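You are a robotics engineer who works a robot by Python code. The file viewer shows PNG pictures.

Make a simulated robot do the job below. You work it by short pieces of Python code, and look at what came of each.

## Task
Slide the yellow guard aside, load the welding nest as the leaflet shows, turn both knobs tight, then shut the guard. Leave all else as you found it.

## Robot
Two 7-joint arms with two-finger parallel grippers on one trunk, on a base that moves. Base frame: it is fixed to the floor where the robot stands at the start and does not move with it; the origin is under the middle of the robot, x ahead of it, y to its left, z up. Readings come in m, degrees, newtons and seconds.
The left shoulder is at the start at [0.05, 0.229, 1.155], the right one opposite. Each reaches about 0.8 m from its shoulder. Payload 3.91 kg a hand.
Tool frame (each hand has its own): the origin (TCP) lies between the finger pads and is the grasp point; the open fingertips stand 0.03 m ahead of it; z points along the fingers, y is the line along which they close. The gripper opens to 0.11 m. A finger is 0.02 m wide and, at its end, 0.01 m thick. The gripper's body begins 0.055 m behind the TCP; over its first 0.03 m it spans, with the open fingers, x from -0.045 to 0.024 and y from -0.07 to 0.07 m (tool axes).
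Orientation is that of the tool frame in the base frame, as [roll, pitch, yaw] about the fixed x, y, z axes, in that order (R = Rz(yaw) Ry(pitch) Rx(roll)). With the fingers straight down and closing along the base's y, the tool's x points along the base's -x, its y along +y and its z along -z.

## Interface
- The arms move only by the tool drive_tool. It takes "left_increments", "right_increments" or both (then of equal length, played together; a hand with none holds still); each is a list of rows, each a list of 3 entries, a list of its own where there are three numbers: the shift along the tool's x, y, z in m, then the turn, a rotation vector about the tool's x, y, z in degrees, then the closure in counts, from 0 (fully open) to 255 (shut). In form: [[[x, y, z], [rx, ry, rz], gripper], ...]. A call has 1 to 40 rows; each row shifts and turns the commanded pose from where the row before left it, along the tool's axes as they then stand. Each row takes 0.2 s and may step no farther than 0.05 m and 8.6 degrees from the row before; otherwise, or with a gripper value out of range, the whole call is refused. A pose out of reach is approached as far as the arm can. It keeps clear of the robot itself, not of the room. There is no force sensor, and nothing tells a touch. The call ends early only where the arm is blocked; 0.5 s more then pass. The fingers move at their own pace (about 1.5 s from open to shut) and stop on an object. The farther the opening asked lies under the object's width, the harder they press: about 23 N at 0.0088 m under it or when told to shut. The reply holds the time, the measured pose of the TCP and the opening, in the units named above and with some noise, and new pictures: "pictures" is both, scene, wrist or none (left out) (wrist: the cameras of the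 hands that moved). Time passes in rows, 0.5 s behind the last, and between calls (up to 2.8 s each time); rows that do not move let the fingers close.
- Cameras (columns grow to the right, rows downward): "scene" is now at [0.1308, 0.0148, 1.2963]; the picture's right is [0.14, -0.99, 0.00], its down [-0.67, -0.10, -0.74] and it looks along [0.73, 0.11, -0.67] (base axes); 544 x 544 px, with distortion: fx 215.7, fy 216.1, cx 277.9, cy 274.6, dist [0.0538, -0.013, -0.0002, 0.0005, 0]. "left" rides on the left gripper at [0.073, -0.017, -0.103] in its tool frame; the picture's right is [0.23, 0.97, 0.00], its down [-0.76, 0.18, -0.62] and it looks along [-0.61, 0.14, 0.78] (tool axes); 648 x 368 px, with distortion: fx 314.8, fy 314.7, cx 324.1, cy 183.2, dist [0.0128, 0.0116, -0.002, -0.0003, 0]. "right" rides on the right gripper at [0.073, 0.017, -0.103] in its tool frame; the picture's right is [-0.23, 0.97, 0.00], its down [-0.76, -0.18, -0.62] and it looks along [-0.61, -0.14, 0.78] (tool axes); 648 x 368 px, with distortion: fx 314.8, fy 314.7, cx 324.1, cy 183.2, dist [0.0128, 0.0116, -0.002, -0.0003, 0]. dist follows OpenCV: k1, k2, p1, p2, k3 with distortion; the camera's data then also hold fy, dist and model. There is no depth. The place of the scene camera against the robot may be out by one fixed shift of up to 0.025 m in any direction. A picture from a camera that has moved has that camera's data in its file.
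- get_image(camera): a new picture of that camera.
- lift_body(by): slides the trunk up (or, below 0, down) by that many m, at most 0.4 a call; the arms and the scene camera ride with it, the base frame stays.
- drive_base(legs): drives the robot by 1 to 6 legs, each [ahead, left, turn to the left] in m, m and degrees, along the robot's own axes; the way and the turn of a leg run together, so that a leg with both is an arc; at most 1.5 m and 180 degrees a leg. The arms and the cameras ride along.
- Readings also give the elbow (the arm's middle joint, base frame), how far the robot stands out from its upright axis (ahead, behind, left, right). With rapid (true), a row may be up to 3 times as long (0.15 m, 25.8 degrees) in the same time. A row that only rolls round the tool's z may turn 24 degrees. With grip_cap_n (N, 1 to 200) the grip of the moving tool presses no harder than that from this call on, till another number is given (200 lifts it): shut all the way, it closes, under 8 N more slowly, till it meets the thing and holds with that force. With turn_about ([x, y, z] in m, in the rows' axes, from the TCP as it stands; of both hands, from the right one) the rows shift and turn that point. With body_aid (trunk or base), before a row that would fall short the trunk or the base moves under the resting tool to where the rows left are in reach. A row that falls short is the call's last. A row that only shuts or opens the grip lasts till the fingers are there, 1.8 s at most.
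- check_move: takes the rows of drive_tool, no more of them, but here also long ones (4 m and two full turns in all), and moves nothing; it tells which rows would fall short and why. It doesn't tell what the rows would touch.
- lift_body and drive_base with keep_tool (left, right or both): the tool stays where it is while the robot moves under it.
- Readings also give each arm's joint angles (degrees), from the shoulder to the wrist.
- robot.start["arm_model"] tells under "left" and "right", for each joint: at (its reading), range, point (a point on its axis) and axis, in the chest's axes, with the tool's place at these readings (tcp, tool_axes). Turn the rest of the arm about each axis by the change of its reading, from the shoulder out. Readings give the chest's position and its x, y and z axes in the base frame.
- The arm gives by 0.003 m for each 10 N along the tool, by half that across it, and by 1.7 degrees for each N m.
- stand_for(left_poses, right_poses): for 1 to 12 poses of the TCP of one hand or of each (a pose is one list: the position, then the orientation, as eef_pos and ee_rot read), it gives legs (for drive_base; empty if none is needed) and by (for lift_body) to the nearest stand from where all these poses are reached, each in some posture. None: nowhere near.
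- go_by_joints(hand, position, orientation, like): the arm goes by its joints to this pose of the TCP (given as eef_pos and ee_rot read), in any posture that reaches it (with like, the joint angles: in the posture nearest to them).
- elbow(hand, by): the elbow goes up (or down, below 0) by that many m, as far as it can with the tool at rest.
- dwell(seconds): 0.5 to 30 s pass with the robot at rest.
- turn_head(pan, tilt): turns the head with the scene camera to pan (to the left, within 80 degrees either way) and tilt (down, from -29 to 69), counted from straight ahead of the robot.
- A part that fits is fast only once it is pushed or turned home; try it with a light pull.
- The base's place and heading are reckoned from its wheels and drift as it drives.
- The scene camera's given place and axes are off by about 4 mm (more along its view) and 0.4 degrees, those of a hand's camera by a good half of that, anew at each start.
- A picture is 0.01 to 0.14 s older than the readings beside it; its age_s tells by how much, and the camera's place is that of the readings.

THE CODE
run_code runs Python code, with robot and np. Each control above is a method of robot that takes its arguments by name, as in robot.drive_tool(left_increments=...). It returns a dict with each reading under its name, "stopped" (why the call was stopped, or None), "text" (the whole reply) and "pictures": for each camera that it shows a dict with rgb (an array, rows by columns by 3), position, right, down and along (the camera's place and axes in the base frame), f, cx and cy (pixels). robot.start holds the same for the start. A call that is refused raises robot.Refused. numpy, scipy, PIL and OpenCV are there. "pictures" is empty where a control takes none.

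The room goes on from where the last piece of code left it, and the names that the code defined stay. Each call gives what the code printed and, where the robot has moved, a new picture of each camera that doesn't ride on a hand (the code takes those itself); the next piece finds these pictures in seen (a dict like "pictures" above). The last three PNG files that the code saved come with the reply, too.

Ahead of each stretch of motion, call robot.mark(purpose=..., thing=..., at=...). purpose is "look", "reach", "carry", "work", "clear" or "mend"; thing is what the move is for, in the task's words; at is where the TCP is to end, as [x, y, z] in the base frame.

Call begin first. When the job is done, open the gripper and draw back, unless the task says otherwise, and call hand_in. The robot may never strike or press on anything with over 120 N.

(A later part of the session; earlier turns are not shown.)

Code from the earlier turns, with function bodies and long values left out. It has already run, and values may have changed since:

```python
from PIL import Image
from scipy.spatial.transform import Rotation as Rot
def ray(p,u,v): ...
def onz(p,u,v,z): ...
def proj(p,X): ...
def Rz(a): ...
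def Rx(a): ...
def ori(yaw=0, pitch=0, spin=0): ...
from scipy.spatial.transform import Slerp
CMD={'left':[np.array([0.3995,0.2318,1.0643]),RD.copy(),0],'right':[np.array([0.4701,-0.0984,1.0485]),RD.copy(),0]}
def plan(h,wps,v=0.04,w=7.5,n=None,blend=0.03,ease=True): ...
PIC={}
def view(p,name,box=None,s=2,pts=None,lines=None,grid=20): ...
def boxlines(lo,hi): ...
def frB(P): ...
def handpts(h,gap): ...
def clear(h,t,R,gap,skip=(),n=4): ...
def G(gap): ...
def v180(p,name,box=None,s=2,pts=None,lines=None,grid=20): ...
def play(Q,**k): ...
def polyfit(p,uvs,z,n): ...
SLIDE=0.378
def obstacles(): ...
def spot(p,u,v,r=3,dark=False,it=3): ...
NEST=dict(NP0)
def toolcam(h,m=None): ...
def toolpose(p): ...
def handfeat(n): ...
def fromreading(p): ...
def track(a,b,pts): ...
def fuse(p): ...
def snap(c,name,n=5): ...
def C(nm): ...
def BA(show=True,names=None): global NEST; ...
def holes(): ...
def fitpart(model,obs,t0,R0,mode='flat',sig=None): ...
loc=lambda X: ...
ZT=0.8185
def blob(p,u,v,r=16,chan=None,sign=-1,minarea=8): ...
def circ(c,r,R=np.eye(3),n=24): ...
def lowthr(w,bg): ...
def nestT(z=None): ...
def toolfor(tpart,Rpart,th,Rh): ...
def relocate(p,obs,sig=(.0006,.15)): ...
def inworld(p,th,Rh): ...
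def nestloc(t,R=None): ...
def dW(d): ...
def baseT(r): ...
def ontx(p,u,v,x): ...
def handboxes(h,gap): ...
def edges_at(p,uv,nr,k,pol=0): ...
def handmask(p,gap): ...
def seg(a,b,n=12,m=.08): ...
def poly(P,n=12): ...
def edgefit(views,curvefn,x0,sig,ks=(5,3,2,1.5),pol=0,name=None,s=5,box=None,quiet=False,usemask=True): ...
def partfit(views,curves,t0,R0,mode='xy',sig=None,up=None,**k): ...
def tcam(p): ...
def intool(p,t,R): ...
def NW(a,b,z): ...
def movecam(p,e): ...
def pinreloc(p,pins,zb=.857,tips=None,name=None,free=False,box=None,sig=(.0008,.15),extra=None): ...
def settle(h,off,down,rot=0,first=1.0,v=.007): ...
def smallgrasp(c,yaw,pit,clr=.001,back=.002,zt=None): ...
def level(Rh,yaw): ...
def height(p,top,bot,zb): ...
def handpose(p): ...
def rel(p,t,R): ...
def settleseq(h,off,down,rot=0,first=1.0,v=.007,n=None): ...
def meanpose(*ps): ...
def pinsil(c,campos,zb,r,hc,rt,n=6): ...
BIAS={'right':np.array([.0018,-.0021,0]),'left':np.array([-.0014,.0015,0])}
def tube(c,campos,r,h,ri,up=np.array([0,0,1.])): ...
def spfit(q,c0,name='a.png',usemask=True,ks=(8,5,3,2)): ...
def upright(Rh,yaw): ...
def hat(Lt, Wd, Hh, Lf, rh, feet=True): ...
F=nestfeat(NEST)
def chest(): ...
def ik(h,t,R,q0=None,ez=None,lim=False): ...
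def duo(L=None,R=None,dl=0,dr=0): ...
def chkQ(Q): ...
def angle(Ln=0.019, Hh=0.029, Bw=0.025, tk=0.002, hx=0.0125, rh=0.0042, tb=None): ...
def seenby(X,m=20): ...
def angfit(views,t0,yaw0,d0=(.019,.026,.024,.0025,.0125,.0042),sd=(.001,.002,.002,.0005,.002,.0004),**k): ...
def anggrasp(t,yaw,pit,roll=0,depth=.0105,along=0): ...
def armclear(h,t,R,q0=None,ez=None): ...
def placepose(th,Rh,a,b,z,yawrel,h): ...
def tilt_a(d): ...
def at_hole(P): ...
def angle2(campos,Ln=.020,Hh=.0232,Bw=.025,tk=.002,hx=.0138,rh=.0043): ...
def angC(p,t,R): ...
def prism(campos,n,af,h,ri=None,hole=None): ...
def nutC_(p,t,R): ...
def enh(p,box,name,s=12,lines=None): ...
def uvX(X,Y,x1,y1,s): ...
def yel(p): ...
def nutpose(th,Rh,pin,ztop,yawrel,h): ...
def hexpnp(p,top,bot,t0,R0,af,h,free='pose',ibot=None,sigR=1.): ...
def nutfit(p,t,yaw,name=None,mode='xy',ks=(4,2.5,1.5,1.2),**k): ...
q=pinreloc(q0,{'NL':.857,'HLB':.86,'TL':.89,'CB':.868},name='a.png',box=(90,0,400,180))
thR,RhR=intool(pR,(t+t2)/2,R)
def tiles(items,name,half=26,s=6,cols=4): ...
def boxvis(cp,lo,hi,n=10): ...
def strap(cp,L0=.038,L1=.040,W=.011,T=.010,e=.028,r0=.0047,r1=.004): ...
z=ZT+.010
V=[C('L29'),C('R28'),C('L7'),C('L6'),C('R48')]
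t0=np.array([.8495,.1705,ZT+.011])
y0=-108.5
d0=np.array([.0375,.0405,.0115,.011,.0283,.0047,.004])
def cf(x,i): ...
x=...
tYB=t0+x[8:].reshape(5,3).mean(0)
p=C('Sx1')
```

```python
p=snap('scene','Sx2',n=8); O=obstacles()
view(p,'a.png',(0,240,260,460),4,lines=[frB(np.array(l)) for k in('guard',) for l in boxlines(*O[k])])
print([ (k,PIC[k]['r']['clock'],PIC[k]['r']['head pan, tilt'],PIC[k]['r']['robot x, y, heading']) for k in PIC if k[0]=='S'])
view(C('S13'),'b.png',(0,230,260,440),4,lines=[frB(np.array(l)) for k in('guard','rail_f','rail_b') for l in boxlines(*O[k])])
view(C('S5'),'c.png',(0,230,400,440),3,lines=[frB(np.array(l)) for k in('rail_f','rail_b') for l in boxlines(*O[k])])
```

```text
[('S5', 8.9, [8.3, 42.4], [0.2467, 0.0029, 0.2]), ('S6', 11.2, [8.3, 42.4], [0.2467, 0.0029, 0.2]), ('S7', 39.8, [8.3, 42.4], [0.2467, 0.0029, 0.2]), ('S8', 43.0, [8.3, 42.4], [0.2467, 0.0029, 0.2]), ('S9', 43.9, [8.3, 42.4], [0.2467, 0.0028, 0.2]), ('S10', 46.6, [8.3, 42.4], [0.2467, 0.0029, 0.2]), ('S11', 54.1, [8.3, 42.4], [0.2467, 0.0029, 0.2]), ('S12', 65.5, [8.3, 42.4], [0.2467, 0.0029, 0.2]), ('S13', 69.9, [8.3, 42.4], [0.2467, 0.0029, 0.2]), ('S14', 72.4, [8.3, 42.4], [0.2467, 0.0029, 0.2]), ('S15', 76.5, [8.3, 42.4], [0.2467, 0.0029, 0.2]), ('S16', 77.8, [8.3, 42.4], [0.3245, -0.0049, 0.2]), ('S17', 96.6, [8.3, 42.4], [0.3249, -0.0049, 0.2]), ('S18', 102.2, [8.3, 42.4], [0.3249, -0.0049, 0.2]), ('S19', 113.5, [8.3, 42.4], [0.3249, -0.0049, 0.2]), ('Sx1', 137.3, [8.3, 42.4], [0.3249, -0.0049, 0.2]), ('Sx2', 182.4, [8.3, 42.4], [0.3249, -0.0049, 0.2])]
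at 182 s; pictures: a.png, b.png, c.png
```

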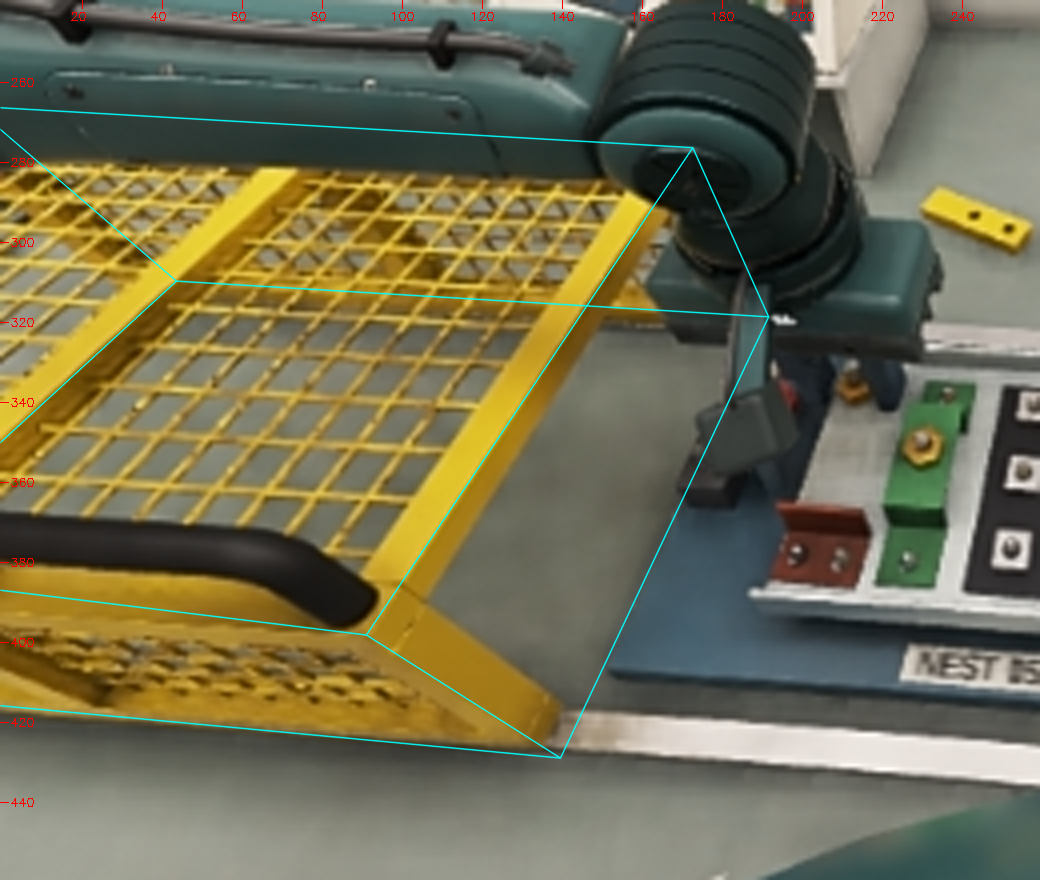

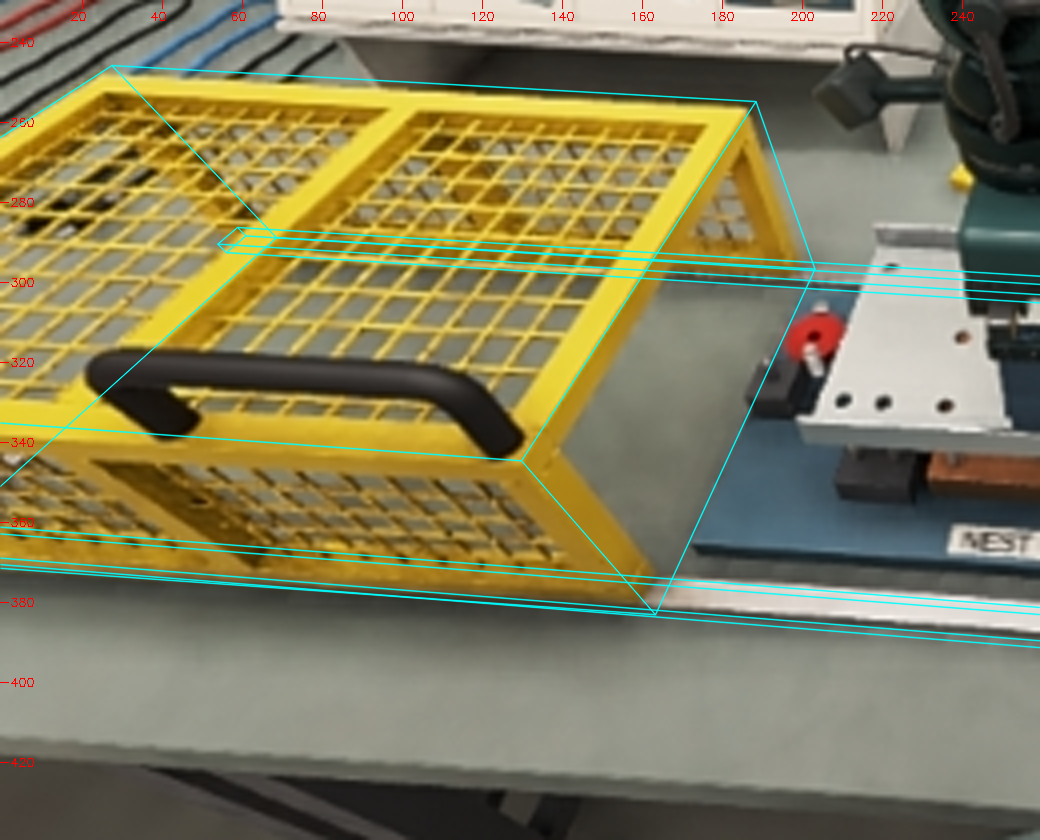

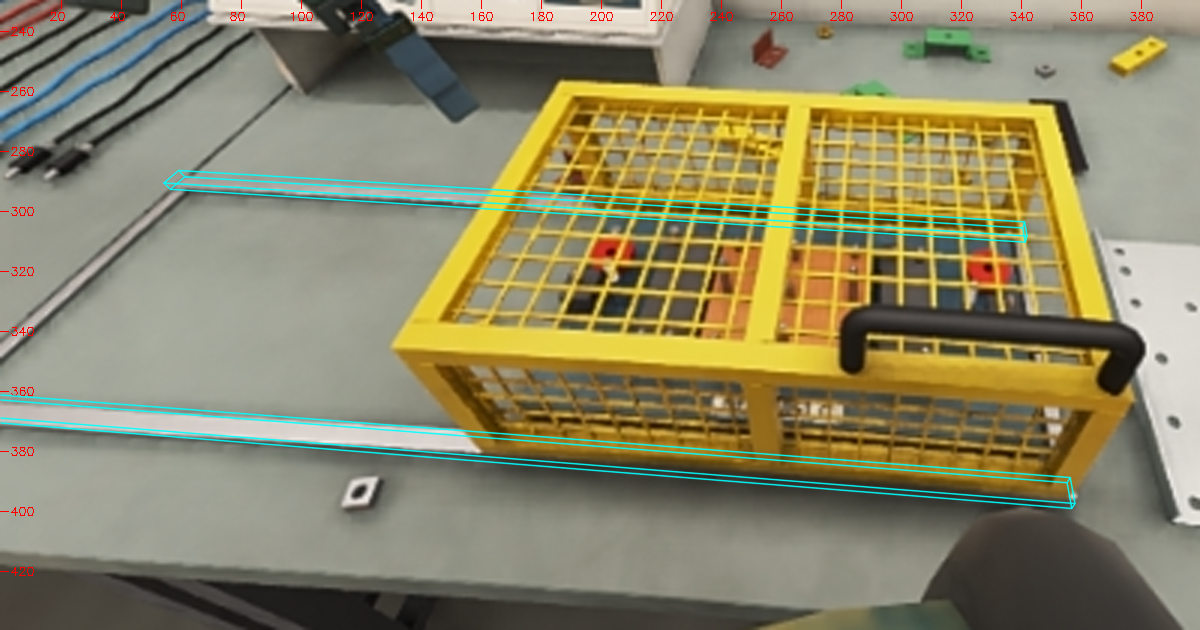

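```python
q49=q
q51=relocate(C('L51'),{k:spot(C('L51'),*uv) for k,uv in dict(HLB=(217,124),TL=(183,61.5),NL=(326,157)).items()},sig=(.0015,.2))
v180(q51,'a.png',(380,10,540,170),6,grid=10)
v180(C('L40'),'b.png',(320,80,420,170),9,grid=10)
v180(C('L42'),'c.png',(310,80,410,170),9,grid=10)
```

```text
reloc [-1.1 -1.3 -0.8] [ 0.09 -0.01 -0.08] res [-0.   0.1 -0.   0.   0.  -0.1]
at 182 s; pictures: a.png, b.png, c.png
```

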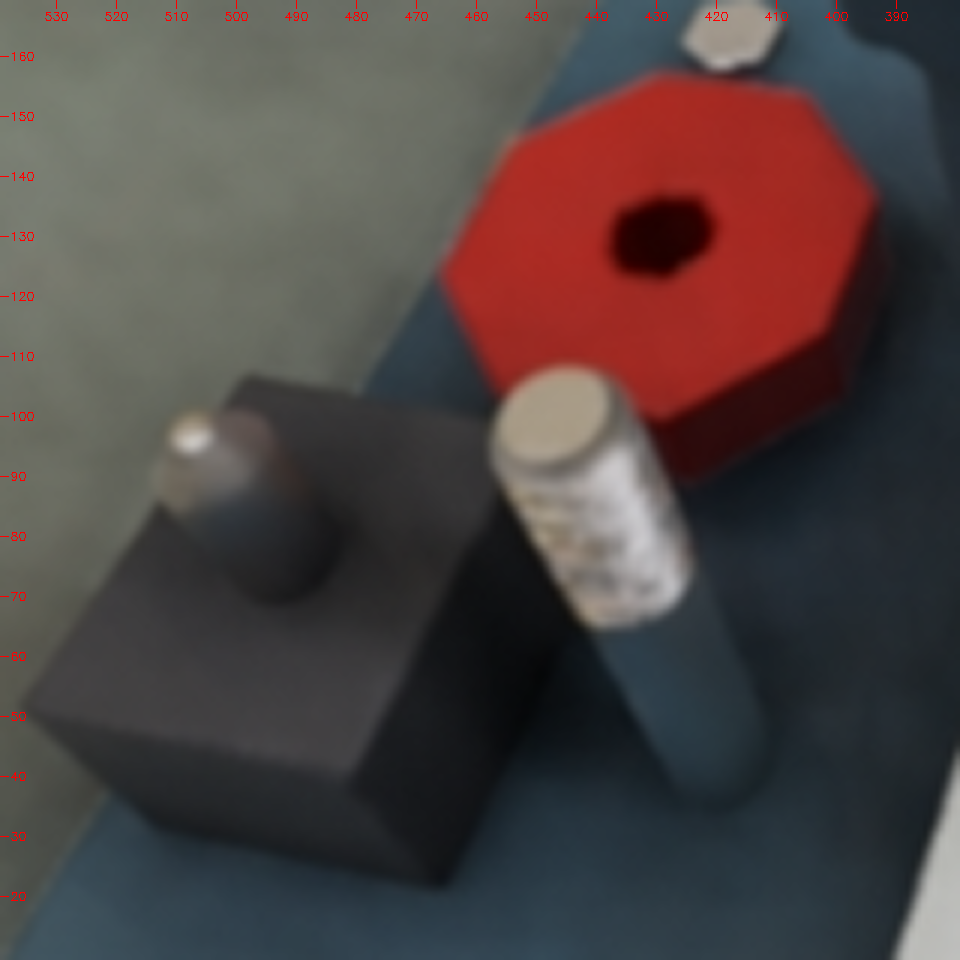

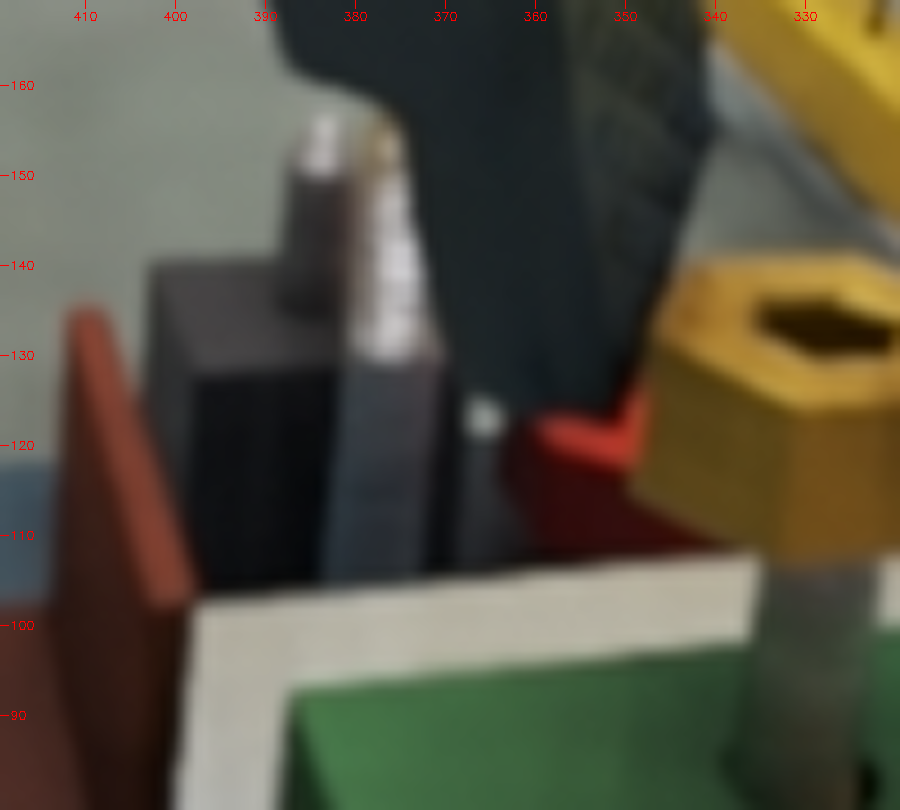

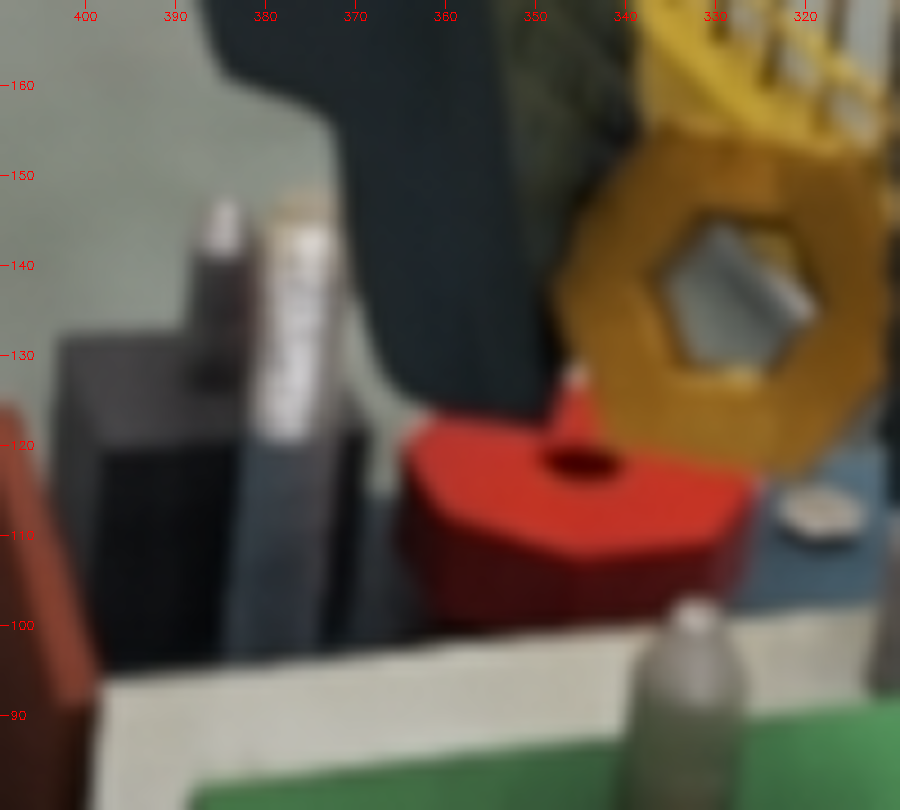

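```python
q42=relocate(C('L42'),{k:spot(C('L42'),*uv) for k,uv in dict(TL=(332.5,101),NL=(305.5,109.5)).items()},sig=(.001,.15))
U=lambda X,Y:uvX(X,Y,540,170,6); U2=lambda X,Y:uvX(X,Y,410,170,9)
def tri2(*obs):
    A=np.zeros((3,3)); b=np.zeros(3)
    for p,uv in obs:
        o,d=ray(p,*uv); d=d/np.linalg.norm(d); M=np.eye(3)-np.outer(d,d); A+=M; b+=M@o
    X=np.linalg.solve(A,b); return X,[np.round(proj(p,X)[0]-uv,1).tolist() for p,uv in obs]
X,e=tri2((q51,U(662,235)),(q42,U2(583,463))); print('bore',X.round(4),nestloc(X),e); zk=X[2]
X,e=tri2((q51,U(350,775)),(q42,U2(100,455))); print('block corner',X.round(4),nestloc(X),e); zb_=X[2]
for nm,pts_,z in(('knob',[(438,272),(512,148),(655,72),(805,92),(880,200),(825,333),(665,425)],zk),('block',[(350,775),(22,705),(250,372)],zb_)):
    print(nm,[nestloc(onz(q51,*U(*P_),z))[:2].tolist() for P_ in pts_])
print(polyfit(q51,[U(*P_) for P_ in[(438,272),(512,148),(655,72),(805,92),(880,200),(825,333),(665,425),(505,400)]],zk,8))
print('head',height(q51,U(825,333),U(838,402),zk-.011)[0], [ (z,np.round(proj(q51,onz(q51,*U(825,333),zk)-[0,0,z])[0]-U(838,402),1)) for z in(.008,.010,.012,.014)])
print('block foot',[(z,np.round(proj(q51,np.r_[X[:2],z])[0]-U(445,888),1)) for z in(.828,.831,.834)])
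print('plate edge',nestloc(onz(q51,*U(895,950),.8565)),nestloc(onz(q51,*U(958,750),.8565)))
print('stud',nestloc(tri2((q51,U(553,415)),(q42,U2(300,200)),(q49,(437,66.5)))[0]),'heel',nestloc(tri2((q51,U(192,432)),(q42,U2(225,205)))[0]))
print('thread end',[(z,np.round(proj(q51,NW(-.004,.1316,z))[0],1)) for z in(.868,.871,.874)],U(612,628))
```

```text
reloc [-0.2 -1.7 -1.9] [-0.11 -0.07 -0.07] res [ 0.2 -1.  -0.3  3.6]
bore [0.6752 0.2395 0.8511] [ 34.77 148.91  -2.06] [[-0.3, 0.7], [0.4, -0.2]]
block corner [0.6282 0.2356 0.8563] [-12.29 148.11   3.05] [[0.2, -0.4], [-0.2, 0.0]]
knob [[27.07, 165.26], [40.1, 165.45], [50.76, 157.0], [51.5, 142.89], [41.68, 132.18], [28.27, 131.98], [17.9, 141.11]]
block [[-12.15, 148.11], [-12.23, 171.58], [13.2, 171.36]]
(array([0.6747, 0.2393, 0.8511]), 6.8, np.float64(0.0333))
head [ 0.0003 -0.0004  0.0107] [(0.008, array([-0.2,  3. ])), (0.01, array([-0.8,  1. ])), (0.012, array([-1.3, -1. ])), (0.014, array([-1.9, -2.9]))]
block foot [(0.828, array([-4.3, -4.5])), (0.831, array([-2.4, -2.4])), (0.834, array([-0.5, -0.2]))]
plate edge [-15.01 109.7    3.3 ] [ -2.77 109.73   3.3 ]
stud [ -0.75 131.38  34.92] heel [ -0.18 159.19  22.31]
thread end [(0.868, array([439.1,  64.8])), (0.871, array([441. ,  68.2])), (0.874, array([443. ,  71.8]))] (437.4166666666667, 64.75)
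at 182 s; pictures: none, as the robot has not moved
```

```python
Rn_=Rz(NEST['yaw']); On=NW(0,0,0); On[2]=0
def toN(P): return (np.array(P)-On)@Rn_
gb=toN(frB(np.array([[.003,-.384+SLIDE,.965],[.232,-.384+SLIDE,.965]]))); print('guard end in nest frame',gb.round(4))
def nestobs(straps=(1,-1)):
    O={'base':([-.085,-.18,.8],[.085,.18,.834]),'plate':([-.062,-.11,.835],[.062,.11,.8565]),'flB':([.060,-.11,.85],[.0625,.11,.8695]),'flF':([-.0625,-.11,.85],[-.060,.11,.8695]),
       'bar':([-.115,.185,.943],[.115,.6,.965]),'postF':([-.12,.185,.82],[-.094,.6,.965]),'postB':([.094,.185,.82],[.12,.6,.965]),'handle':([-.113,.19,.96],[-.092,.35,1.013]),
       'strip':([-.055,-.015,.85],[.055,.015,.872])}
    for s in(1,-1):
        def B(n,lo,hi): lo,hi=np.array(lo)*[s,s,1],np.array(hi)*[s,s,1]; O[n+('L' if s>0 else 'R')]=(np.minimum(lo,hi),np.maximum(lo,hi))
        B('block',[-.013,.148,.83],[.013,.172,.8565]); B('stud',[-.004,.1276,.83],[.004,.1356,.888]); B('heel',[-.003,.1565,.85],[.003,.1625,.875])
        B('nut',[.035,.0895,.85],[.055,.1065,.865]); B('npin',[.0415,.0945,.85],[.0485,.1015,.8736]); B('ang',[-.031,.068,.85],[-.027,.108,.882]); B('angb',[-.053,.068,.85],[-.03,.108,.868])
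        B('hat',[-.026,.034,.85],[.026,.06,.881]); B('tnut',[-.01,.038,.88],[.01,.056,.889]); B('tpin',[-.0036,.0434,.88],[.0036,.0506,.8975])
        if s in straps: B('strap',[-.012,.093,.8565],[.012,.172,.8675])
    return O
def nclear(h,t,R,gap,n=4,skip=(),O=None):
    out=[]; O=O or nestobs()
    for pn,P in handpts(h,gap).items():
        Q=toN(P@R.T+t)
        for on,(lo,hi) in O.items():
            if on in skip: continue
            d=np.maximum(np.array(lo)-Q,Q-np.array(hi)); dd=np.where(d.max(1)>0,np.linalg.norm(np.maximum(d,0),axis=1),d.max(1)); out.append((round(float(dd.min())*1000,1),pn,on))
    out.sort(); return out[:n]
KL=NW(.0345,.1487,.851)
def knobgrasp(c,yaw,pit,depth=.008,along=0,roll=0):
    """fingertip middle `depth` under the knob's top"""
    R=Rz(yaw)@Rx(roll)@ori(0,pit); piv=c+[0,0,-depth/2]+Rz(yaw)[:,0]*along
    return piv+R[:,2]*(depth/2/np.cos(np.radians(pit))-.03),R
for yaw,pit,al,roll in((-41,-25,0,0),(-41,-25,.004,0),(-41,-32,.004,0),(-41,-38,.004,0),(-30,-32,.002,0),(4,0,-.002,14),(4,0,-.002,17)):
    t,R=knobgrasp(KL,yaw,pit,.007 if not roll else .009,al,roll); print(yaw,pit,al,roll,nclear('left',t,R,.038))
```

```text
guard end in nest frame [[-0.1133  0.1866  0.965 ]
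 [ 0.1157  0.185   0.965 ]]
-41 -25 0 0 [(-1.5, 'tip-1', 'strapL'), (2.5, 'tip-1', 'studL'), (4.0, 'fin-1', 'strapL'), (5.3, 'tip-1', 'blockL')]
-41 -25 0.004 0 [(0.5, 'tip-1', 'strapL'), (4.6, 'tip-1', 'plate'), (5.3, 'tip-1', 'studL'), (5.7, 'fin-1', 'nutL')]
-41 -32 0.004 0 [(1.4, 'tip-1', 'strapL'), (2.1, 'fin-1', 'nutL'), (2.9, 'tip-1', 'plate'), (4.2, 'fin-1', 'npinL')]
-41 -38 0.004 0 [(0.6, 'fin-1', 'nutL'), (1.0, 'fin-1', 'npinL'), (2.0, 'fin-1', 'plate'), (2.1, 'tip-1', 'strapL')]
-30 -32 0.002 0 [(1.0, 'fin-1', 'nutL'), (2.5, 'fin-1', 'npinL'), (3.0, 'tip-1', 'strapL'), (3.7, 'tip-1', 'plate')]
4 0 -0.002 14 [(0.6, 'rail', 'bar'), (1.1, 'tip-1', 'base'), (3.0, 'fin-1', 'nutL'), (3.8, 'fin-1', 'plate')]
4 0 -0.002 17 [(-0.3, 'tip-1', 'base'), (1.7, 'fin-1', 'plate'), (1.9, 'fin-1', 'nutL'), (3.7, 'fin-1', 'npinL')]
at 182 s; pictures: none, as the robot has not moved
```

```python
O0=nestobs(straps=())
for yaw,pit,al in((-41,-22,.001),(-41,-25,.002),(-41,-28,.002),(-41,-28,.003)):
    t,R=knobgrasp(KL,yaw,pit,.007,al); print(yaw,pit,al,nclear('left',t,R,.038,O=O0,n=5),ik('left',t,R,ez=1.12)[0].round())
ZS=ZT+.0105
def strapgrasp(c,ydir,heading,pit,along=0,clr=.0015):
    return smallgrasp(c+Rz(ydir)[:,0]*along,heading,pit,clr=clr,back=.004)
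tYB=np.array([.8475,.1702,ZS]); tYA=np.array([1.0565,-.247,ZS])
for pit in(-10,-15,-20):
    t,R=strapgrasp(tYB,-108.2,-108.2,pit,.010); q_,e,P=ik('right',t,R,[90,0,-110,60,-70,70,-10],1.12); print('yelB',pit,q_.round(),round(e,2),clear('right',t,R,.033,n=3)[2:],[c for c in clear('right',t,R,.033,n=9) if c[2]!='table'][:2])
for pit in(33,36,40):
    t,R=strapgrasp(tYA,-41,-41,pit,-.006); q_,e,P=ik('right',t,R,[80,-5,-108,30,-100,48,-90],1.1); print('yelA',pit,q_.round(),round(e,2),[c for c in clear('right',t,R,.033,n=9) if c[2]!='table'][:2])
    th_,Rh_=(tYA-t)@R,R.T@Rz(-41); R2=Rz(NEST['yaw']+90)@Rh_.T; t2=NW(0,.1316,.867)-R2@th_
    print('   at SL',[ik('right',t2,R2,[80,0,-100,90,-90,50,-170],ez)[0].round().astype(int).tolist() for ez in(1.08,1.16)],nclear('right',t2,R2,.03,skip=('strapL','studL','plate','blockL')))
```

```text
-41 -22 0.001 [(2.8, 'house', 'bar'), (3.2, 'tip-1', 'studL'), (4.7, 'rail', 'bar'), (6.0, 'house', 'postB'), (6.1, 'tip-1', 'blockL')] [  81.   47. -100.  111.   87.  -97.   24.]
-41 -25 0.002 [(3.9, 'tip-1', 'studL'), (5.8, 'tip-1', 'base'), (5.8, 'tip-1', 'plate'), (5.8, 'tip1', 'base'), (6.9, 'tip-1', 'blockL')] [  82.   44. -101.  108.   89.  -99.   24.]
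-41 -28 0.002 [(3.9, 'tip-1', 'studL'), (5.0, 'tip-1', 'plate'), (5.3, 'tip-1', 'base'), (5.3, 'tip1', 'base'), (5.7, 'fin-1', 'nutL')] [  82.   42. -102.  106.   91. -101.   24.]
-41 -28 0.003 [(4.4, 'tip-1', 'plate'), (4.6, 'tip-1', 'studL'), (4.9, 'fin-1', 'nutL'), (5.3, 'tip-1', 'base'), (5.3, 'tip1', 'base')] [  82.   42. -102.  106.   91. -101.   24.]
yelB -10 [  84.  -19. -112.   38.  -75.   64.  -16.] 0.0 [(19.9, 'cam', 'leaf2')] [(19.9, 'cam', 'leaf2'), (23.7, 'cam', 'leaf3')]
yelB -15 [  84.  -14. -109.   47.  -79.   58.  -12.] 0.0 [(27.3, 'fin-1', 'table')] [(34.0, 'cam', 'leaf2'), (37.0, 'cam', 'leaf3')]
yelB -20 [  84.  -10. -109.   53.  -80.   52.  -10.] 0.0 [(26.5, 'fin-1', 'table')] [(41.4, 'rail', 'nest'), (49.1, 'cam', 'leaf2')]
yelA 33 [  82.    1. -133.   18.  -83.   54. -110.] 0.0 [(21.8, 'rail', 'wall'), (30.7, 'house', 'wall')]
   at SL [[76, -1, -97, 96, -108, 52, -174], [92, -6, -112, 96, -97, 35, -168]] [(-1.5, 'fin1', 'angL'), (2.0, 'tip1', 'angL'), (7.8, 'tip1', 'angbL'), (12.1, 'fin1', 'angbL')]
yelA 36 [  81.    5. -118.   25. -105.   56. -102.] 0.0 [(25.6, 'rail', 'wall'), (32.2, 'tip1', 'wall')]
   at SL [[76, 0, -98, 97, -109, 48, -173], [92, -4, -113, 97, -99, 31, -167]] [(-1.5, 'fin1', 'angL'), (2.0, 'tip1', 'angL'), (7.2, 'tip1', 'angbL'), (11.3, 'fin1', 'angbL')]
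yelA 40 [  81.    7. -117.   31. -114.   57.  -95.] 0.0 [(30.6, 'rail', 'wall'), (32.8, 'tip1', 'wall')]
   at SL [[76, 2, -100, 99, -110, 42, -173], [92, -3, -115, 99, -103, 26, -164]] [(-1.5, 'fin1', 'angL'), (2.0, 'tip1', 'angL'), (6.4, 'tip1', 'angbL'), (10.1, 'fin1', 'angbL')]
at 182 s; pictures: none, as the robot has not moved
```

```python
def npath(h,wps,gap,O=None,skip=(),n=4,**k):
    best={}; O=O or nestobs()
    for i,(t,R,g) in enumerate(plan(h,wps,**dict(k,v=k.get('v',.04)/4,w=k.get('w',7.5)/3))):
        for d,a,b in nclear(h,t+BIAS[h],R,gap if gap is not None else .11*(1-g/255),6,skip,O):
            if (a,b) not in best or d<best[(a,b)][0]: best[(a,b)]=(d,i)
    return sorted([(v[0],v[1])+k for k,v in best.items()])[:n]
tK,RK=knobgrasp(KL,-41.5,-27,.007,.002)
for nm,d in(('axis',-RK[:,2]),('mid',(-RK[:,2]+[0,0,1])/2),('up',np.array([0,0,1.]))):
    print(nm,[nclear('left',tK+d*s,RK,.038,O=O0,n=1)[0] for s in(.01,.02,.03,.04,.05)])
cL,RcL=CMD['left'][:2]; cR,RcR=CMD['right'][:2]
preK=tK+.045*(-RK[:,2]+[0,0,1])/2-BIAS['left']
WL=[(cL+[0,0,.03],RcL,G(.027)),(preK+[.006,-.012,.012],Slerp([0,1],Rot.from_matrix([RcL,RK]))(.65).as_matrix(),G(.036)),(preK,RK,G(.039))]
print(npath('left',WL,None,O=O0,skip=('nutL','npinL','plate','flB')))
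twR,RwR=nutpose(thR,RhR,'TR',.8975+.0082+.0045,0,'right')
WR=[(cR+[-.004,0,.045],RcR,255),(np.array([.74,0,.965]),RwR,255),(twR+[.008,-.004,.025],RwR,255),(twR,RwR,255)]
sL=plan('left',WL,blend=.012); sR=plan('right',WR,blend=.02); Q=duo(sL,sR); chkQ(Q)
```

```text
axis [(5.3, 'tip-1', 'plate'), (5.4, 'tip-1', 'plate'), (7.7, 'tip-1', 'nutL'), (10.6, 'tip-1', 'nutL'), (12.4, 'tip-1', 'npinL')]
mid [(5.4, 'tip-1', 'studL'), (7.0, 'tip-1', 'studL'), (8.6, 'tip-1', 'studL'), (10.1, 'tip-1', 'studL'), (14.2, 'tip-1', 'studL')]
up [(3.8, 'tip-1', 'studL'), (3.8, 'tip-1', 'studL'), (3.8, 'tip-1', 'studL'), (3.8, 'tip-1', 'studL'), (10.8, 'tip-1', 'studL')]
[(11.0, 25, 'tip-1', 'studL'), (14.1, 0, 'fin-1', 'hatL'), (15.8, 0, 'tip-1', 'hatL'), (17.2, 25, 'rail', 'bar')]
10 rows: every row is in reach
at 182 s; pictures: scene
```

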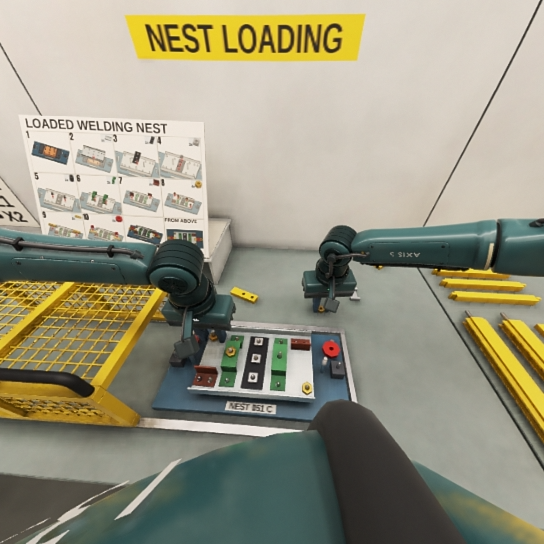

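```python
up=np.array([0,0,1.])
tb,Rb=strapgrasp(tYB,-108.2,-108.2,-15,.010); thb,Rhb=(tYB-tb)@Rb,Rb.T@Rz(-108.2); Rb2=Rz(NEST['yaw']-90)@Rhb.T; tb2=NW(0,-.1316,.867)-Rb2@thb
ta,Ra=strapgrasp(tYA,-41,-41,39,.006); tha,Rha=(tYA-ta)@Ra,Ra.T@Rz(-41); Ra2=Rz(NEST['yaw']+90)@Rha.T; ta2=NW(0,.1316,.867)-Ra2@tha
print(nclear('right',ta2,Ra2,.028,skip=('strapL','studL','plate','blockL')),nclear('right',tb2,Rb2,.028,skip=('strapR','studR','plate','blockR')))
SRq=[(cR+up*.05,RcR),(twR+up*.03,RwR),(twR,RwR),(twR-up*.02,RwR),(twR-up*.02,RwR),(twR+up*.03,RwR),(np.array([.76,.05,.95]),ori(-60,-5)),(tb+up*.04,Rb),(tb,Rb),(tb+up*.05,Rb),(tb2+up*.06,Rb2),(tb2,Rb2),(tb2+up*.06,Rb2),(ta+up*.04,Ra),(ta,Ra),(ta+up*.05,Ra),(np.array([.82,0,.96]),Rz(60)@Ra),(np.array([.70,.15,.96]),Rz(105)@Ra),(ta2+up*.06,Ra2),(ta2+up*.035,Ra2),(ta2,Ra2)]
LW=np.array([.665,.36,1.03])
SLq=[(cL+up*.03,RcL),(preK,RK),(preK,RK),(tK,RK),(tK,RK),(preK+up*.02,RK),(np.array([.70,.22,1.02]),RK)]+[(LW,RK)]*(len(SRq)-7)
chkQ({'left':[(a,b,100) for a,b in SLq],'right':[(a,b,100) for a,b in SRq]})
```

```text
[(4.3, 'fin1', 'angL'), (9.2, 'tip1', 'angL'), (13.1, 'fin1', 'angbL'), (13.1, 'tip-1', 'heelL')] [(11.6, 'tip-1', 'heelR'), (11.6, 'tip1', 'heelR'), (14.0, 'fin-1', 'heelR'), (14.0, 'fin1', 'heelR')]
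21 rows: every row is in reach
at 182 s; pictures: scene
```

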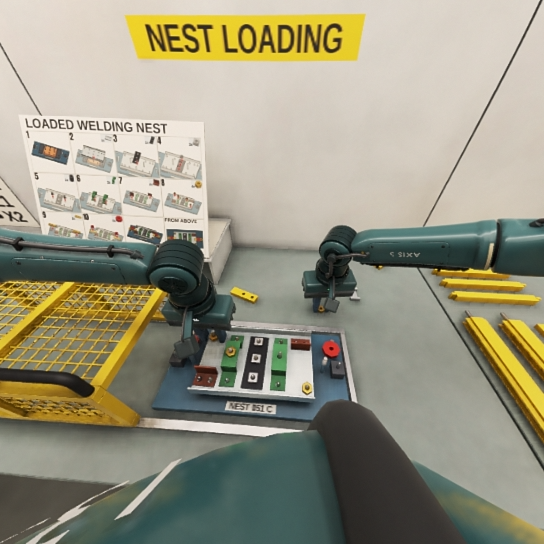

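```python
robot.mark(purpose='carry',thing='last brass nut',at=twR.tolist())
play(Q)
pR=snap('right','R63'); pL=snap('left','L52')
tq=tcam(pR); t,R=partfit([tq],nutC_(tq,thR,RhR),thR,RhR,'full',up=True,usemask=False,sig=[.001,.001,.001,.03,.03,.05],ks=(2,1.5,1.2)); print((t-thR)*1000); thR2,RhR2=t,R
def vis(p,keys):
    M=handmask(p,p['r'][p['cam']+'_finger_gap']); out=[]
    for k in keys:
        u,v=proj(p,F[k])[0]
        if 5<u<643 and 5<v<300 and not M[int(v),int(u)]: out.append(k)
    return out
PINS=['TL','TR','HRF','HRB','HLF','HLB','AR1','AR2','AL1','AL2','NL','NR','CF','C0','CB','EL','ER']
v180(pR,'a.png',(130,0,520,240),3,pts=[F[k] for k in PINS]); v180(pL,'b.png',(130,0,520,240),3,pts=[F[k] for k in PINS+['SL']]+[KL])
print(vis(pR,PINS),vis(pL,PINS))
```

```text
t=184.8 stop=None chest=[0.3267, 0.0014, 1.1567] tilt=[ 0.01 -0.01]
 l: [0.6938, 0.2227, 0.9129] [-179.7, -27.2, 137.9] gap 0.0381 err [-1.9 -0.2 -0.4] [-0.1  0.3 -0.5] q [89, 42, -103, 107, 96, -102, 23]
 r: [0.6531, 0.0406, 0.9373] [179.4, 5.8, -176.2] gap 0.0183 err [ 2.2 -1.9  3.7] [0.4 0.1 0.1] q [100, 8, -104, 113, -92, 75, -79]
edgefit n=82 med 0.11 px, within .6: 98%
part [ 0.0018 -0.0002  0.0232] [179.09, -6.81, -179.68]
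[ 0.06812785 -0.02365773 -0.13839371]
['TL', 'TR', 'HRB', 'HLB', 'NL', 'NR', 'C0', 'CB', 'ER'] ['TL', 'HLF', 'AL1', 'AL2', 'C0', 'EL']
at 185 s; pictures: scene, a.png, b.png
```

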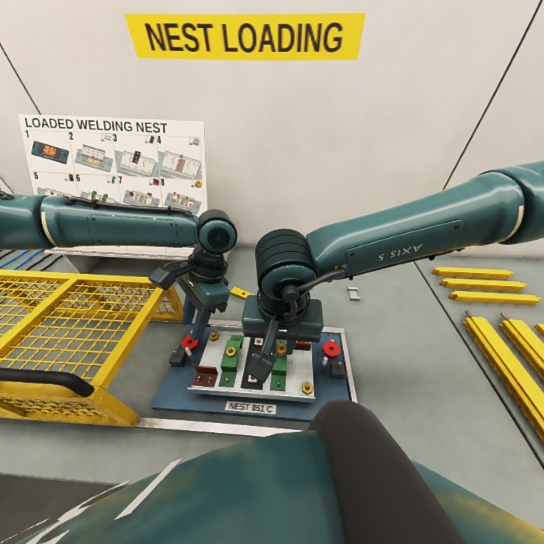

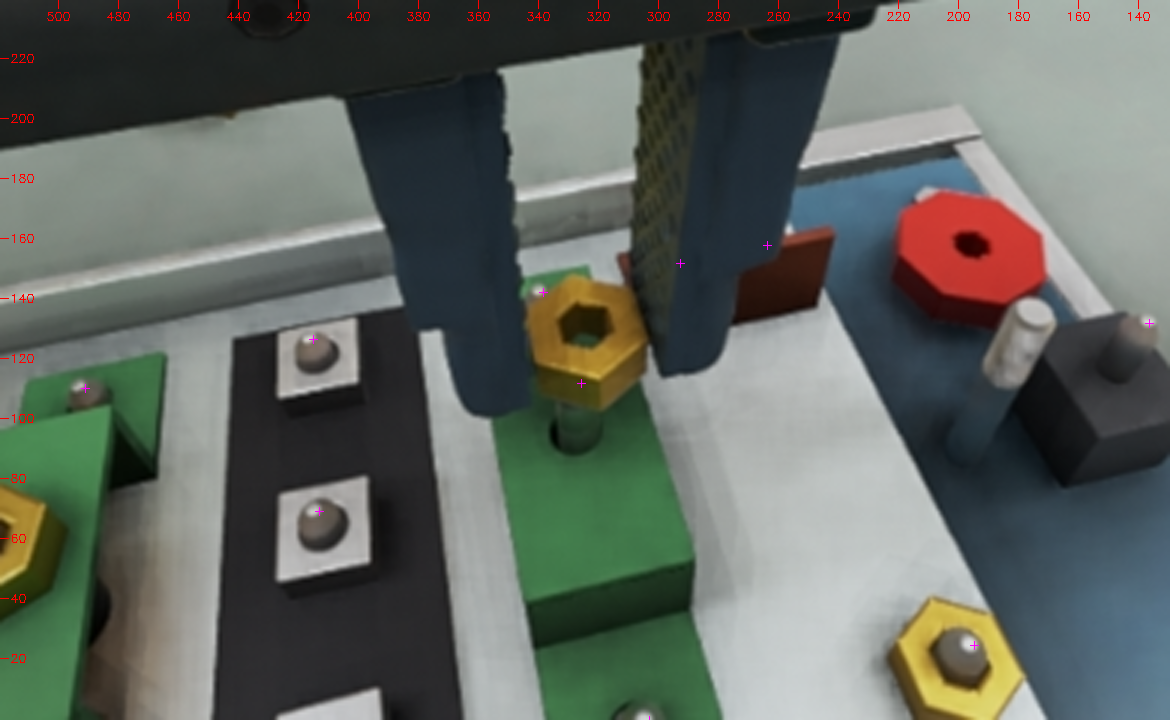

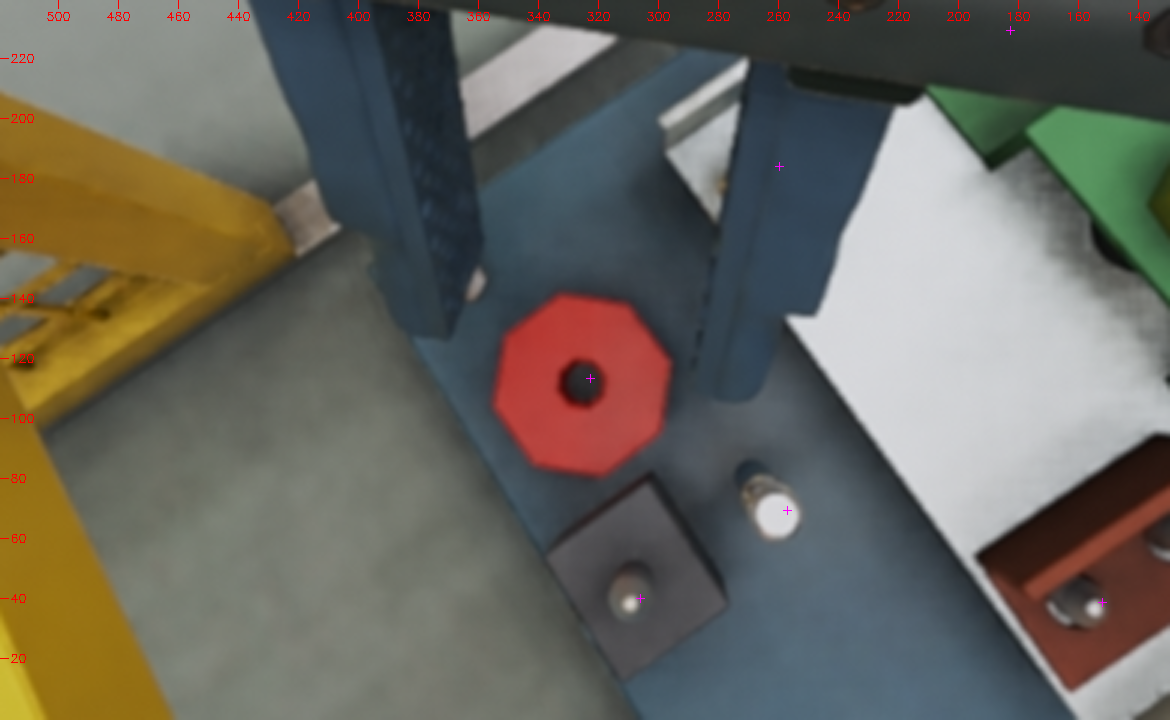

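```python
def tiploc(p,keys,extra={},sig=(.0015,.2),r=4):
    ob={k:spot(p,*spot(p,*proj(p,F[k])[0],r=r,it=2)) for k in keys}; ob.update(extra); return relocate(p,ob,sig=sig)
qR=tiploc(pR,['HLB','NR','C0','CB','ER','HRB'])
qR=pinreloc(qR,{'TR':.883,'NR':.866,'C0':.868,'CB':.868},name='a.png',box=(170,0,450,180))
print('right',nestloc(*inworld(qR,thR,RhR)),nestloc(*inworld(qR,thR2,RhR2))[0])
qL=relocate(pL,{'EL':spot(pL,309.5,38.5),'AL2':spot(pL,154.5,36.5),'SL':spot(pL,260.5,67.5,r=10)},sig=(.0015,.2))
KD_=dict(af=.0333,h=.011,ri=.0088)
def knobC(p,t,R):
    cp=(np.array(p['position'])-t)@R; c=prism(cp,8,KD_['af'],KD_['h'],KD_['ri'],hole=True); r=KD_['af']/2/np.cos(np.pi/8); H=[np.array([r*np.cos(a),r*np.sin(a),0]) for a in (np.arange(9)+.5)*np.pi/4]
    top=[seg(H[k],H[k+1],6,.15) for k in range(8) if (cp-(H[k]+H[k+1])/2)[:2]@(H[k]+H[k+1])[:2]>0]
    return c+top
tk,Rk=partfit([qL],knobC(qL,KL,Rz(5)),KL,Rz(5),'flat',name='b.png',ks=(3,2,1.5,1.2)); print(nestloc(tk,Rk))
e=nestloc(onz(qL,*uvX(0,420,520,240,3),.945)),nestloc(onz(qL,*uvX(170,715,520,240,3),.945)); print('bar lower edge if z=.945',e)
```

```text
reloc [ 0.  -1.2 -0.7] [0.04 0.09 0.03] res [-0.  -0.2 -0.2 -0.3 -0.   0.2  0.   0.3  0.4  0.1 -0.2 -0. ]
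edgefit n=56 med 0.16 px, within .6: 82%
cam shift [-0.12  0.16 -0.34] [ 0.02 -0.05 -0.06]
right (array([-4.000e-02, -4.914e+01,  5.894e+01]), array([0.39, 0.16, 0.07])) [ -0.12 -49.16  59.07]
reloc [-0.4 -1.6 -0.6] [-0.09  0.01 -0.07] res [ 0.1  0.1  0.   0.2 -0.2 -0.2]
edgefit n=87 med 0.04 px, within .6: 100%
part [0.6748 0.2394 0.8523] [0.0, 0.0, 5.8]
(array([ 34.45, 148.85,  -0.93]), array([0.  , 0.  , 1.97]))
bar lower edge if z=.945 (array([ 61.04, 192.06,  91.8 ]), array([ 26.67, 189.69,  91.8 ]))
at 185 s; pictures: a.png, b.png
```

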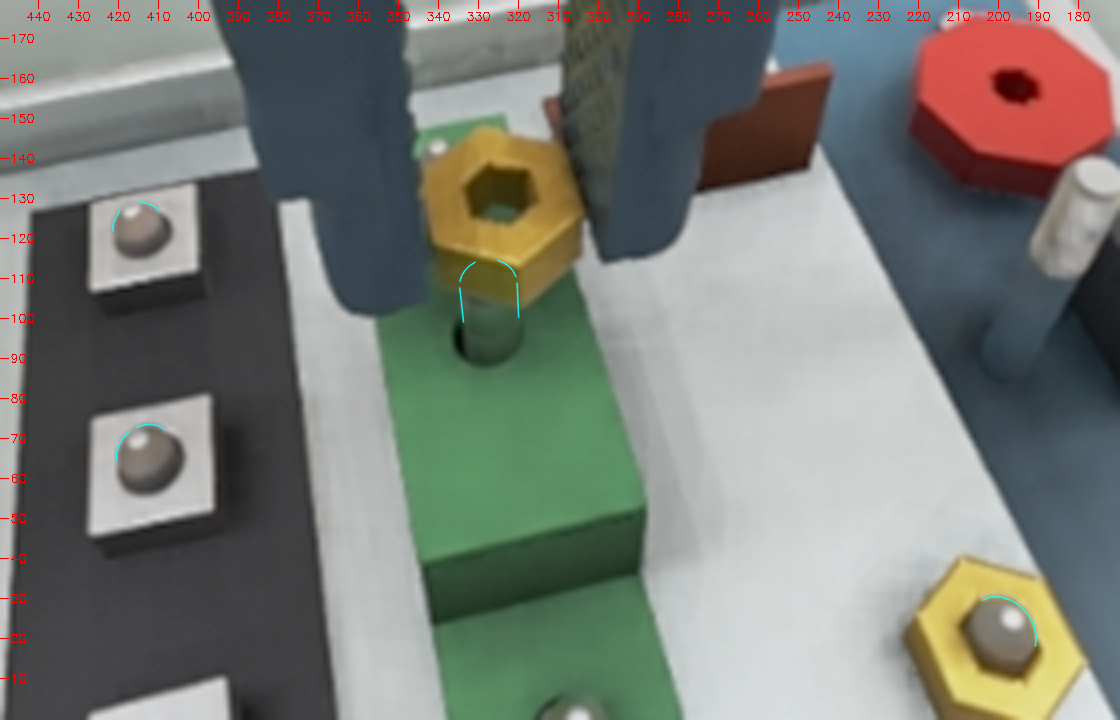

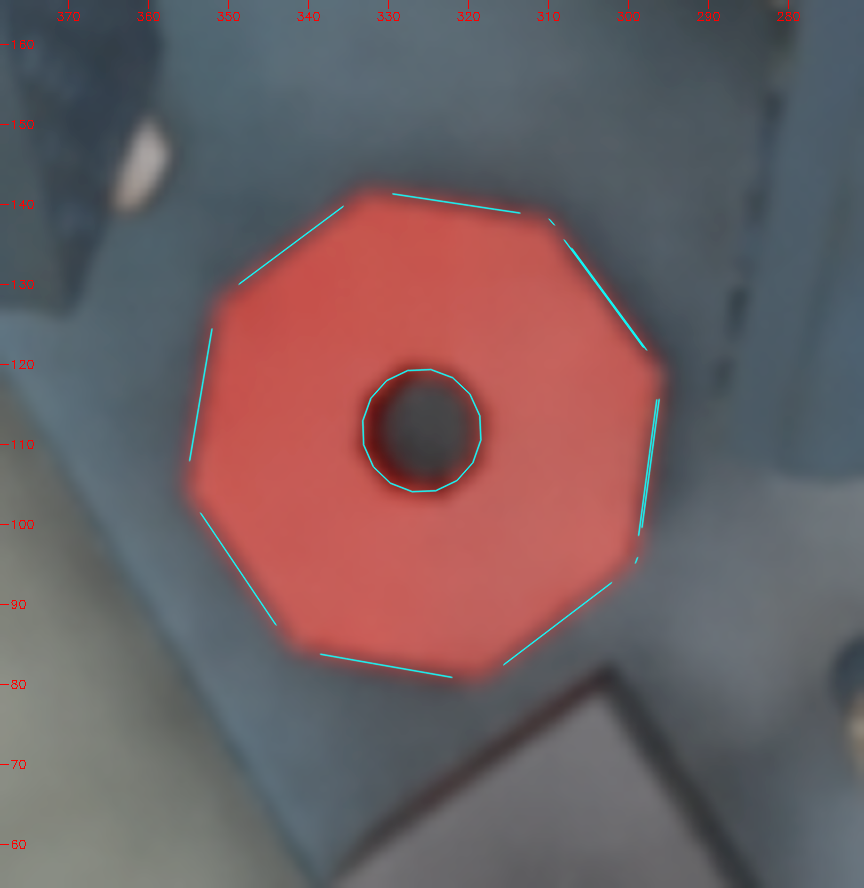

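```python
KL=np.array([tk[0],tk[1],.8517])
for al in(.002,.003,.004):
    tK,RK=knobgrasp(KL,-39.2,-27,.0075,al); print(al,nclear('left',tK,RK,.0415,O=O0,n=5))
tK,RK=knobgrasp(KL,-39.2,-27,.0075,.003); tc,Rc=rel(qL,tK,RK)
t0_,R0_=handpose(qL)
print([nclear('left',t0_+(tK-t0_)*s,RK,.0415,O=O0,n=1)[0] for s in(0,.25,.5,.75,1)])
sL=plan('left',[(tc,Rc,G(.0425))],v=.008,n=8); sL=[(a,b,G(.0425)) for a,b,c in sL]
sR=settleseq('right',[-.05,-2.15],23.2,n=8,first=.8)
Q=duo(sL,sR); chkQ(Q)
```

```text
0.002 [(3.0, 'tip-1', 'studL'), (4.3, 'tip-1', 'plate'), (5.7, 'fin-1', 'nutL'), (5.7, 'tip-1', 'base'), (5.7, 'tip1', 'base')]
0.003 [(3.7, 'tip-1', 'plate'), (3.7, 'tip-1', 'studL'), (4.9, 'fin-1', 'nutL'), (5.7, 'tip-1', 'base'), (5.7, 'tip1', 'base')]
0.004 [(3.2, 'tip-1', 'plate'), (4.3, 'fin-1', 'nutL'), (4.5, 'tip-1', 'studL'), (5.7, 'tip-1', 'base'), (5.7, 'tip1', 'base')]
[(11.5, 'tip-1', 'studL'), (9.0, 'tip-1', 'studL'), (6.0, 'tip-1', 'plate'), (4.9, 'tip-1', 'plate'), (3.7, 'tip-1', 'plate')]
8 rows: every row is in reach
at 185 s; pictures: scene
```

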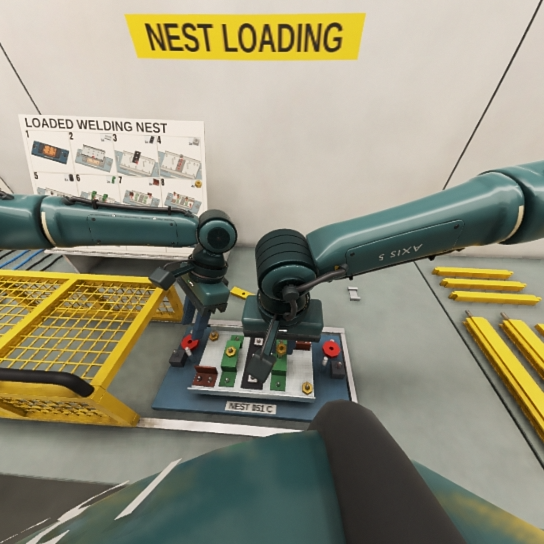

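```python
robot.mark(purpose='carry',thing='last brass nut',at=sR[-1][0].tolist())
play(Q)
pR=snap('right','R64'); pL=snap('left','L53')
enh(pR,(285,90,365,170),'a.png',10); print('right',nestloc(*inworld(pR,thR,RhR)))
t,R=partfit([pL],knobC(pL,KL,Rk),KL,Rk,'flat',ks=(5,3,2,1.5)); print(intool(pL,t,R)[0].round(4),((KL-tK)@RK).round(4)); tk2,Rk2=t,R
v180(pL,'b.png',(190,20,460,230),4,lines=[c@R.T+t for c in knobC(pL,t,R)])
```

```text
t=186.8 stop=None chest=[0.3263, 0.0009, 1.1572] tilt=[-0.02 -0.03]
 l: [0.6856, 0.2329, 0.873] [179.8, -27.1, 140.8] gap 0.0426 err [-3.2  1.   0.7] [ 0.1  0.1 -0.5] q [86, 43, -106, 106, 93, -97, 25]
 r: [0.6535, 0.0427, 0.9146] [179.7, 5.8, -176.4] gap 0.0183 err [ 2.7 -2.   4.2] [ 0.1  0.1 -0.1] q [97, 6, -106, 112, -95, 74, -78]
right (array([  0.7 , -46.64,  37.97]), array([ 0.15,  0.03, -0.11]))
edgefit n=81 med 0.07 px, within .6: 100%
part [0.6753 0.2416 0.8508] [0.0, 0.0, 6.99]
[0.0021 0.0002 0.0262] [ 0.0044 -0.      0.0238]
at 187 s; pictures: scene, a.png, b.png
```

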